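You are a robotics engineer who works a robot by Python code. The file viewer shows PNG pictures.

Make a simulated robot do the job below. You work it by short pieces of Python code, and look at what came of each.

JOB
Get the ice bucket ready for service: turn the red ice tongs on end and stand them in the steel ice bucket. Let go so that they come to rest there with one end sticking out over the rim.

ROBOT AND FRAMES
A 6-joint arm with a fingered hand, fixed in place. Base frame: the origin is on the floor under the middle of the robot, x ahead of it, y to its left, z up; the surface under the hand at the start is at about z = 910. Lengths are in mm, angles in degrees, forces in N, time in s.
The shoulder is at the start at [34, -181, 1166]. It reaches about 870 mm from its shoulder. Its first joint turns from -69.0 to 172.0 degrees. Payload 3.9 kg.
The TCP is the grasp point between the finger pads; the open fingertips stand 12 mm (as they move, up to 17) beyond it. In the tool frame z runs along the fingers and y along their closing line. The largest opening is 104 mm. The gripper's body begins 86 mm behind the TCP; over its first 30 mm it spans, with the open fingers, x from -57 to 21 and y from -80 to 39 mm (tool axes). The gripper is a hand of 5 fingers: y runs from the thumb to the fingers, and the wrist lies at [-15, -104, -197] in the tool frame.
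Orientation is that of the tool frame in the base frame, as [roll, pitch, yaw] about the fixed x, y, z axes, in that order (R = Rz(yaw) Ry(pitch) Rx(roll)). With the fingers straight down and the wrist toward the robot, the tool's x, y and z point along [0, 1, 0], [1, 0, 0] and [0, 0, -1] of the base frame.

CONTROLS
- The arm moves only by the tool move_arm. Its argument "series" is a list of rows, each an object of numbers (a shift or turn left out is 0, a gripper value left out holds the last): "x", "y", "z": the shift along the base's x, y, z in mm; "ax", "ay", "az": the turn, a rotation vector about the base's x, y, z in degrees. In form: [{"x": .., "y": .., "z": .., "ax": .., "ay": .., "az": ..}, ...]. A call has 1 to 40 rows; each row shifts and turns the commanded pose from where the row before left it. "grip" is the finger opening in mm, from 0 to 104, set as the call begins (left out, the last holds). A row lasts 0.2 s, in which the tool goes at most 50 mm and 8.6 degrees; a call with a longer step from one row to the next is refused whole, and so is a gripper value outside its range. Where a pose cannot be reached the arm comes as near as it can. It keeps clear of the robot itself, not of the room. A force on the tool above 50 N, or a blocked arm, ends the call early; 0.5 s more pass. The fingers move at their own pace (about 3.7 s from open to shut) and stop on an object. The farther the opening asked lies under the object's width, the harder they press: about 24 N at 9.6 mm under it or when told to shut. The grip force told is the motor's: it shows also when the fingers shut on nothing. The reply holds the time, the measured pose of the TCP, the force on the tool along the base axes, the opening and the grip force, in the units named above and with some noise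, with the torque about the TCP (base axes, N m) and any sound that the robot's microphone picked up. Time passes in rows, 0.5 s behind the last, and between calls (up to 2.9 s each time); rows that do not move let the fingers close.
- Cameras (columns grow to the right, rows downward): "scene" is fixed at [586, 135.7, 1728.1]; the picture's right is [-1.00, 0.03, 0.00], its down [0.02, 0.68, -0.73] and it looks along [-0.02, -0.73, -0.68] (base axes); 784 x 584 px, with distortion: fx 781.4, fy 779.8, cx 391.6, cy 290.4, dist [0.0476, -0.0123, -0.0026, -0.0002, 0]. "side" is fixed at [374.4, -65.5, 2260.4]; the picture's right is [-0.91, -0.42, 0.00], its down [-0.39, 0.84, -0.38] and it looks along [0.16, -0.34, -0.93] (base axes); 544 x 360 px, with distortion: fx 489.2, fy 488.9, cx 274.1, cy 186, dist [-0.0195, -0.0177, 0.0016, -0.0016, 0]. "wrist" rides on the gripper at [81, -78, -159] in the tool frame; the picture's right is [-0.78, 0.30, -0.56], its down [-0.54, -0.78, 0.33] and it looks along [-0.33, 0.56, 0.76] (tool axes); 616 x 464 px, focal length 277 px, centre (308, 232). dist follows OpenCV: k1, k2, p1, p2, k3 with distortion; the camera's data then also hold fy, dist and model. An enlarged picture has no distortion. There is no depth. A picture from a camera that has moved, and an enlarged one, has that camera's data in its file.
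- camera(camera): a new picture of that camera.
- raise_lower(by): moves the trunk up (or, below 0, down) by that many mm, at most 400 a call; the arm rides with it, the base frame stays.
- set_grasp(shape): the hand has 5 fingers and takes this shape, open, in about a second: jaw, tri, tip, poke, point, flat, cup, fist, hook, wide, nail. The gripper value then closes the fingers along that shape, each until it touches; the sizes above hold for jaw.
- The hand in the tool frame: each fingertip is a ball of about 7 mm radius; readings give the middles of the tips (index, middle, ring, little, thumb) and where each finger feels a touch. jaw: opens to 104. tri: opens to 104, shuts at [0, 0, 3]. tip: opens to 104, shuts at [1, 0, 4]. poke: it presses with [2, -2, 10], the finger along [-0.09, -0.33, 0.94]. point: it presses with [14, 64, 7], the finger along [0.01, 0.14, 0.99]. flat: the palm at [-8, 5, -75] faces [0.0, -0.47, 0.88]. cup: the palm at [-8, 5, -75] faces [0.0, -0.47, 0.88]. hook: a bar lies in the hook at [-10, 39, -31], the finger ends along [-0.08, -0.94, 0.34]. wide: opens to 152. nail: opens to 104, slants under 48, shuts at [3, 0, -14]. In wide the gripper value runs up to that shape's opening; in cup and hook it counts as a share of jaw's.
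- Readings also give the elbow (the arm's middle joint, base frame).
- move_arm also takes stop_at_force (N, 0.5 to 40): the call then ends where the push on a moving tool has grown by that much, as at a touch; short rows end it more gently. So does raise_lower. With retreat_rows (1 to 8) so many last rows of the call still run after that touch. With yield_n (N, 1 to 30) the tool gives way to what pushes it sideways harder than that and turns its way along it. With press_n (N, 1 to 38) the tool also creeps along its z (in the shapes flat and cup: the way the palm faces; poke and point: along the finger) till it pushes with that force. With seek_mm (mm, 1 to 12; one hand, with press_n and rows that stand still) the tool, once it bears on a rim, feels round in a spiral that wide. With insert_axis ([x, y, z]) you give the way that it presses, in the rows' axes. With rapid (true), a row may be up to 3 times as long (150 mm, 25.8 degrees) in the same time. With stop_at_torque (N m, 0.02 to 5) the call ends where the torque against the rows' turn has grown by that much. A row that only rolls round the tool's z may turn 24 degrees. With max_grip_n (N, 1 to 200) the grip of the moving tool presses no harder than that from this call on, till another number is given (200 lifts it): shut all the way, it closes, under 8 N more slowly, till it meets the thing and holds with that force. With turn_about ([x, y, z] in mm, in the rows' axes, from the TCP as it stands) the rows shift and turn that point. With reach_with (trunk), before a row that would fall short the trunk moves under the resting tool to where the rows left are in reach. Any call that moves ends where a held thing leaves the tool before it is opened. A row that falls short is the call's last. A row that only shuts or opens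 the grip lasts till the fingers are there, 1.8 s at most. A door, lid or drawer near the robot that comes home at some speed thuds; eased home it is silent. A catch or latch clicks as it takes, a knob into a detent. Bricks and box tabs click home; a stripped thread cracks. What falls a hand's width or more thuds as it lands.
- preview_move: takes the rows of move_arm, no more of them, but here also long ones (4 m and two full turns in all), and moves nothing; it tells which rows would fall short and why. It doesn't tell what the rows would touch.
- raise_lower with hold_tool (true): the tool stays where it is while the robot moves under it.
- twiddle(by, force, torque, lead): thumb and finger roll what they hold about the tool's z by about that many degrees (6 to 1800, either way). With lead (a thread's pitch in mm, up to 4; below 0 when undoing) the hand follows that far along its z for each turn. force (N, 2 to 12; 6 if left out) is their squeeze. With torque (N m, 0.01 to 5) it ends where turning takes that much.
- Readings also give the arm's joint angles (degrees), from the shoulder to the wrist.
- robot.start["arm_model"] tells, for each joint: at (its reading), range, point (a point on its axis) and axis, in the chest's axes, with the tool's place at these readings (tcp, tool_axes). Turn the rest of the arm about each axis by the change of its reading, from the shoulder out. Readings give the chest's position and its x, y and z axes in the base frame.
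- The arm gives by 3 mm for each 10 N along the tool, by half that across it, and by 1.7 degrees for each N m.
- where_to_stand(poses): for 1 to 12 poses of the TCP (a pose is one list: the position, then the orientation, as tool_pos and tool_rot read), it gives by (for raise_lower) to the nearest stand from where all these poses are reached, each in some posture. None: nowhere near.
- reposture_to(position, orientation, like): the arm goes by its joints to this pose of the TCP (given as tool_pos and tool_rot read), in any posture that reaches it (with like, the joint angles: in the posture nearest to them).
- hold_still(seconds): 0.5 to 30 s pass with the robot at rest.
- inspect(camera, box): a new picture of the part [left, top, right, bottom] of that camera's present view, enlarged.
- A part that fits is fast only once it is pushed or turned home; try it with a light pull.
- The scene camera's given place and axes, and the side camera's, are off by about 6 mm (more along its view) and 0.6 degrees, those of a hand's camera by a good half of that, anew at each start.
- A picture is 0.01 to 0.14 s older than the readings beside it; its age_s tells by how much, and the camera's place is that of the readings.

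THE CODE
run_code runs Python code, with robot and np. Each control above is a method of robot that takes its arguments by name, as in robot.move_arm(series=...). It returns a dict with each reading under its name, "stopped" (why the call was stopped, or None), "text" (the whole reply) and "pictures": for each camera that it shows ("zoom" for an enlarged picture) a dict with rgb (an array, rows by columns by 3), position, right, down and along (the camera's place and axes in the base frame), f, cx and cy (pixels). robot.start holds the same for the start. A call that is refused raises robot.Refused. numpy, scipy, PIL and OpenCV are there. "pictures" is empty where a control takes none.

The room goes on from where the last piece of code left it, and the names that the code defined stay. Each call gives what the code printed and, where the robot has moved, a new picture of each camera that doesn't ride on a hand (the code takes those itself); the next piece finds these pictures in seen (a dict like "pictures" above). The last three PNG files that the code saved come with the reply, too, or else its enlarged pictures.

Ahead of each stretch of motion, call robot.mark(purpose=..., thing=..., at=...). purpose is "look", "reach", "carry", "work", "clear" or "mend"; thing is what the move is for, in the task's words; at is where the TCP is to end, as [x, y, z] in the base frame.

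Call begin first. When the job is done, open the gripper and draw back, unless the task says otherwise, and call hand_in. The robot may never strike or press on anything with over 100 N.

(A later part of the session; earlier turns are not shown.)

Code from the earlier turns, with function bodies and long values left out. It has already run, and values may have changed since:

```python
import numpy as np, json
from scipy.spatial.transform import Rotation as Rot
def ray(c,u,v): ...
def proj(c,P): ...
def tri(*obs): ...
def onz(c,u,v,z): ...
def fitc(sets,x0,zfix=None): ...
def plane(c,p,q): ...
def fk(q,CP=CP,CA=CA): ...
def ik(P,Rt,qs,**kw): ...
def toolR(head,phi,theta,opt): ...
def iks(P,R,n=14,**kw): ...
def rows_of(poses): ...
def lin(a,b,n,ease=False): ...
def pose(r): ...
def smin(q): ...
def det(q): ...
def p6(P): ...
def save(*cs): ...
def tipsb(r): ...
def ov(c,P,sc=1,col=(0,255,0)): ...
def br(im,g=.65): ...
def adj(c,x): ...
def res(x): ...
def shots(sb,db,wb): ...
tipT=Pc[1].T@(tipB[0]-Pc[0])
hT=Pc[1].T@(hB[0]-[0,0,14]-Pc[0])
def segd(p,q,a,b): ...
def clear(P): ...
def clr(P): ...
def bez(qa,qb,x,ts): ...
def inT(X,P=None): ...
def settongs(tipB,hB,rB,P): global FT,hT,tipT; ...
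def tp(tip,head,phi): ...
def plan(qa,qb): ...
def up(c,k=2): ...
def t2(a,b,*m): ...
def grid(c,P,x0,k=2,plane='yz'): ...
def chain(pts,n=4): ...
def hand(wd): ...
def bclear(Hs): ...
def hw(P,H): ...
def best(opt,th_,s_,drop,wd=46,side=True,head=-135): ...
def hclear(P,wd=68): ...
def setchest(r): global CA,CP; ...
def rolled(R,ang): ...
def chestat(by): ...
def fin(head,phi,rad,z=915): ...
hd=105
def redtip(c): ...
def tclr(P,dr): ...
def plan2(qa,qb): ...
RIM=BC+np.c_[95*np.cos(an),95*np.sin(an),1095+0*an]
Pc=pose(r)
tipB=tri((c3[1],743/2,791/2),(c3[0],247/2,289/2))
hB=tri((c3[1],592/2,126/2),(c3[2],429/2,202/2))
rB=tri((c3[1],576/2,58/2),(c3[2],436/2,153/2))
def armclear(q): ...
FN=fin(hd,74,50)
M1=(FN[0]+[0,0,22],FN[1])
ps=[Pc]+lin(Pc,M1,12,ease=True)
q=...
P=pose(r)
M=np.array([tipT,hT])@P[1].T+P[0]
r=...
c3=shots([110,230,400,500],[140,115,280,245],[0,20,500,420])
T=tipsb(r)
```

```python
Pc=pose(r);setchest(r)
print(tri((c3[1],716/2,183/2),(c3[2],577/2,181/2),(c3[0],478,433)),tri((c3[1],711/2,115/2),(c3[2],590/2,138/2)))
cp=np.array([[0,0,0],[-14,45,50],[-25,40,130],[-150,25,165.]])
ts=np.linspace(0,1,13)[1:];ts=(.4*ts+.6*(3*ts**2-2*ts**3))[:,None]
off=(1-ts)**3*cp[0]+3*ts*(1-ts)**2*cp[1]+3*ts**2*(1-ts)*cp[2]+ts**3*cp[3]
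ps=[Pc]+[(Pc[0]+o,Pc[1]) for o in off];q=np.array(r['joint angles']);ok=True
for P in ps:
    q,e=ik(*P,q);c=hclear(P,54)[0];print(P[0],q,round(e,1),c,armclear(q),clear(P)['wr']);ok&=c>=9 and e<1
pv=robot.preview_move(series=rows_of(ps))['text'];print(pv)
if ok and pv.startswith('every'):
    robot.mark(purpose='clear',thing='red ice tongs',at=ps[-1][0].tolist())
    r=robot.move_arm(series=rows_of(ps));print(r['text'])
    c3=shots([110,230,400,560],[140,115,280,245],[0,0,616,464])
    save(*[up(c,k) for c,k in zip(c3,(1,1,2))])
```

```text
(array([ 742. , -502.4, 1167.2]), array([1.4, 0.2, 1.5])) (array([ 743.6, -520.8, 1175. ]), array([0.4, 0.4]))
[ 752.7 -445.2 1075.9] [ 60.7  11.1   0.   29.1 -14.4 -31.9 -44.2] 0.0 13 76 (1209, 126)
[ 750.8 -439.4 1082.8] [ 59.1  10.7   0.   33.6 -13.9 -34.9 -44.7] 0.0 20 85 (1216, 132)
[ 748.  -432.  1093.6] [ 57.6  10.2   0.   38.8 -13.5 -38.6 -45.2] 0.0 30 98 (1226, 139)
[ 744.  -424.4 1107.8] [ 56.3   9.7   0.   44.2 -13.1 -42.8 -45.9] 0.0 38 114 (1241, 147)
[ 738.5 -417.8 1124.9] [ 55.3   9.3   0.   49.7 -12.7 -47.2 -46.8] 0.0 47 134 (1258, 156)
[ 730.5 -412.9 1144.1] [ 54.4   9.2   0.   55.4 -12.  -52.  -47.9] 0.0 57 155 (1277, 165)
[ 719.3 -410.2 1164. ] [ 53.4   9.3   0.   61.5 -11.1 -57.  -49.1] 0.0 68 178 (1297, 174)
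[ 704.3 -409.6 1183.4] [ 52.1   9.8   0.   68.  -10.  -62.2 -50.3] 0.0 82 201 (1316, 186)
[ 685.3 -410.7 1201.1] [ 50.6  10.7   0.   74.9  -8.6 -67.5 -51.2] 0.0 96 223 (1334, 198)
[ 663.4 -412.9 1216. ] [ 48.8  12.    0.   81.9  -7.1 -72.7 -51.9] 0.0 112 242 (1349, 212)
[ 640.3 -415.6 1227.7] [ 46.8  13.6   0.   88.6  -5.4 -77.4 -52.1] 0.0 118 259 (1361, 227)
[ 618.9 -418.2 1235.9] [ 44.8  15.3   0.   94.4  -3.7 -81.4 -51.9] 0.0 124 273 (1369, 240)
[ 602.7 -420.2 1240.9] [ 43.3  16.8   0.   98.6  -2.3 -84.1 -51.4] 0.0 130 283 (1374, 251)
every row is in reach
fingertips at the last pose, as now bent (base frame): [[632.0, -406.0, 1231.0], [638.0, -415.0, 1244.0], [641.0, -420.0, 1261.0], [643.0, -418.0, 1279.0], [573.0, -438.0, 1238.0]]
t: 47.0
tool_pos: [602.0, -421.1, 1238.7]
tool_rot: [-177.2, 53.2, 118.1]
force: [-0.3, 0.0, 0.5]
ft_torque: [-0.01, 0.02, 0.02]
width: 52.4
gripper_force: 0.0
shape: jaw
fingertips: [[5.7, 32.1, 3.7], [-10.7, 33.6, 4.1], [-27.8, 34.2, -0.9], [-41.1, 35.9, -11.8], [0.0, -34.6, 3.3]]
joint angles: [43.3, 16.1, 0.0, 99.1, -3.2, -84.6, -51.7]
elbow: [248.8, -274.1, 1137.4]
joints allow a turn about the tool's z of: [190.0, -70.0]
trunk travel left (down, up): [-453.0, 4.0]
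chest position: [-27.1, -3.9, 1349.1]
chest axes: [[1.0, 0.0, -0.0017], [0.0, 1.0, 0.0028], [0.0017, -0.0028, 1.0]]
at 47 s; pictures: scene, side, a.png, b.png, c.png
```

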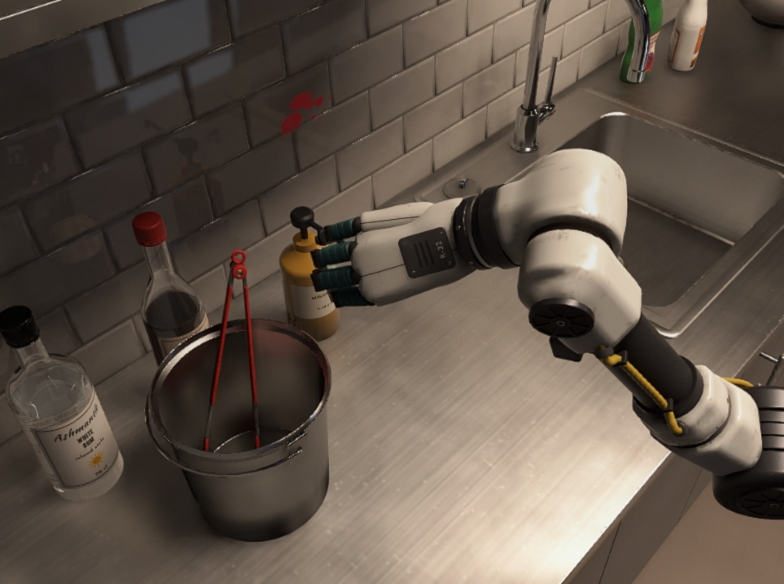

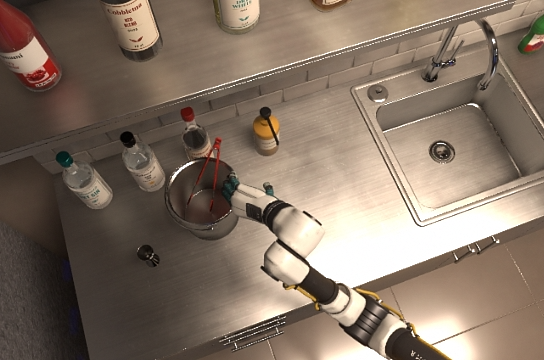

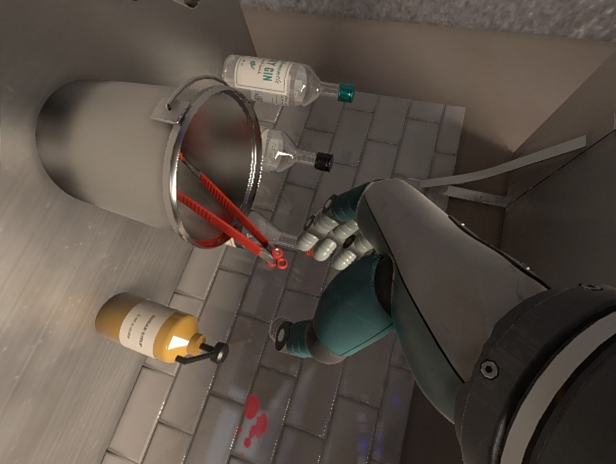

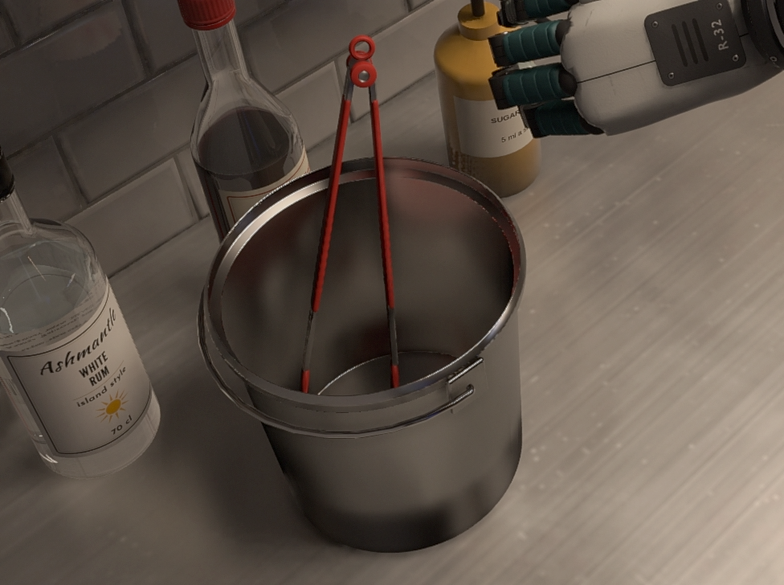

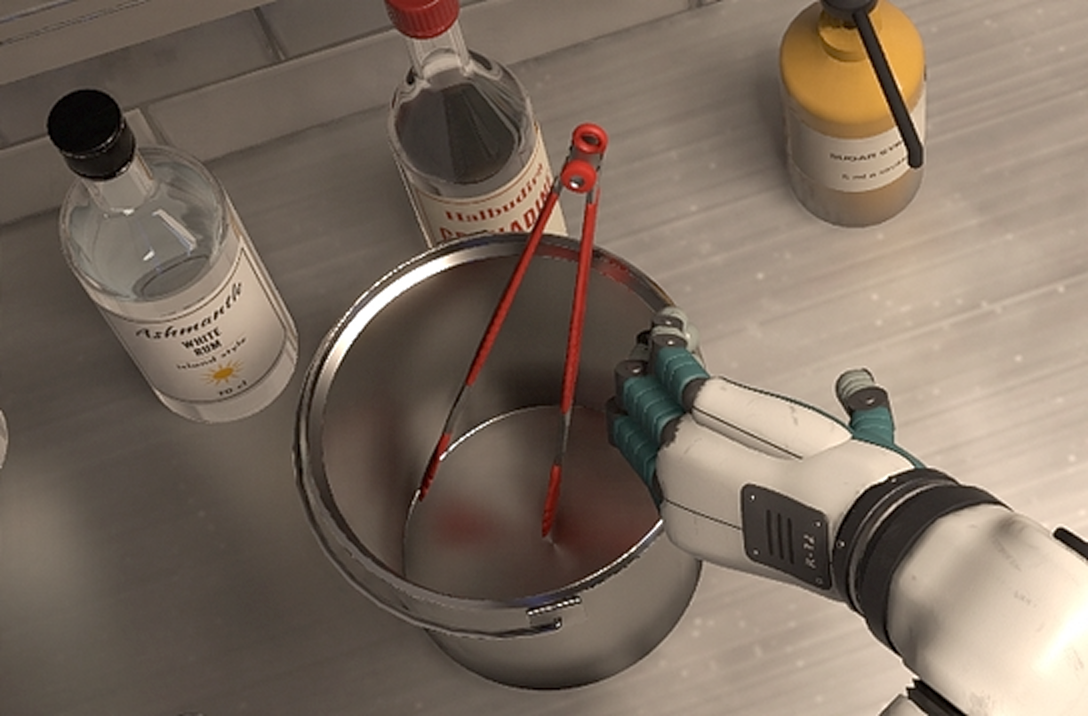

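Request:
hand_in()

```text
Handed in.
```

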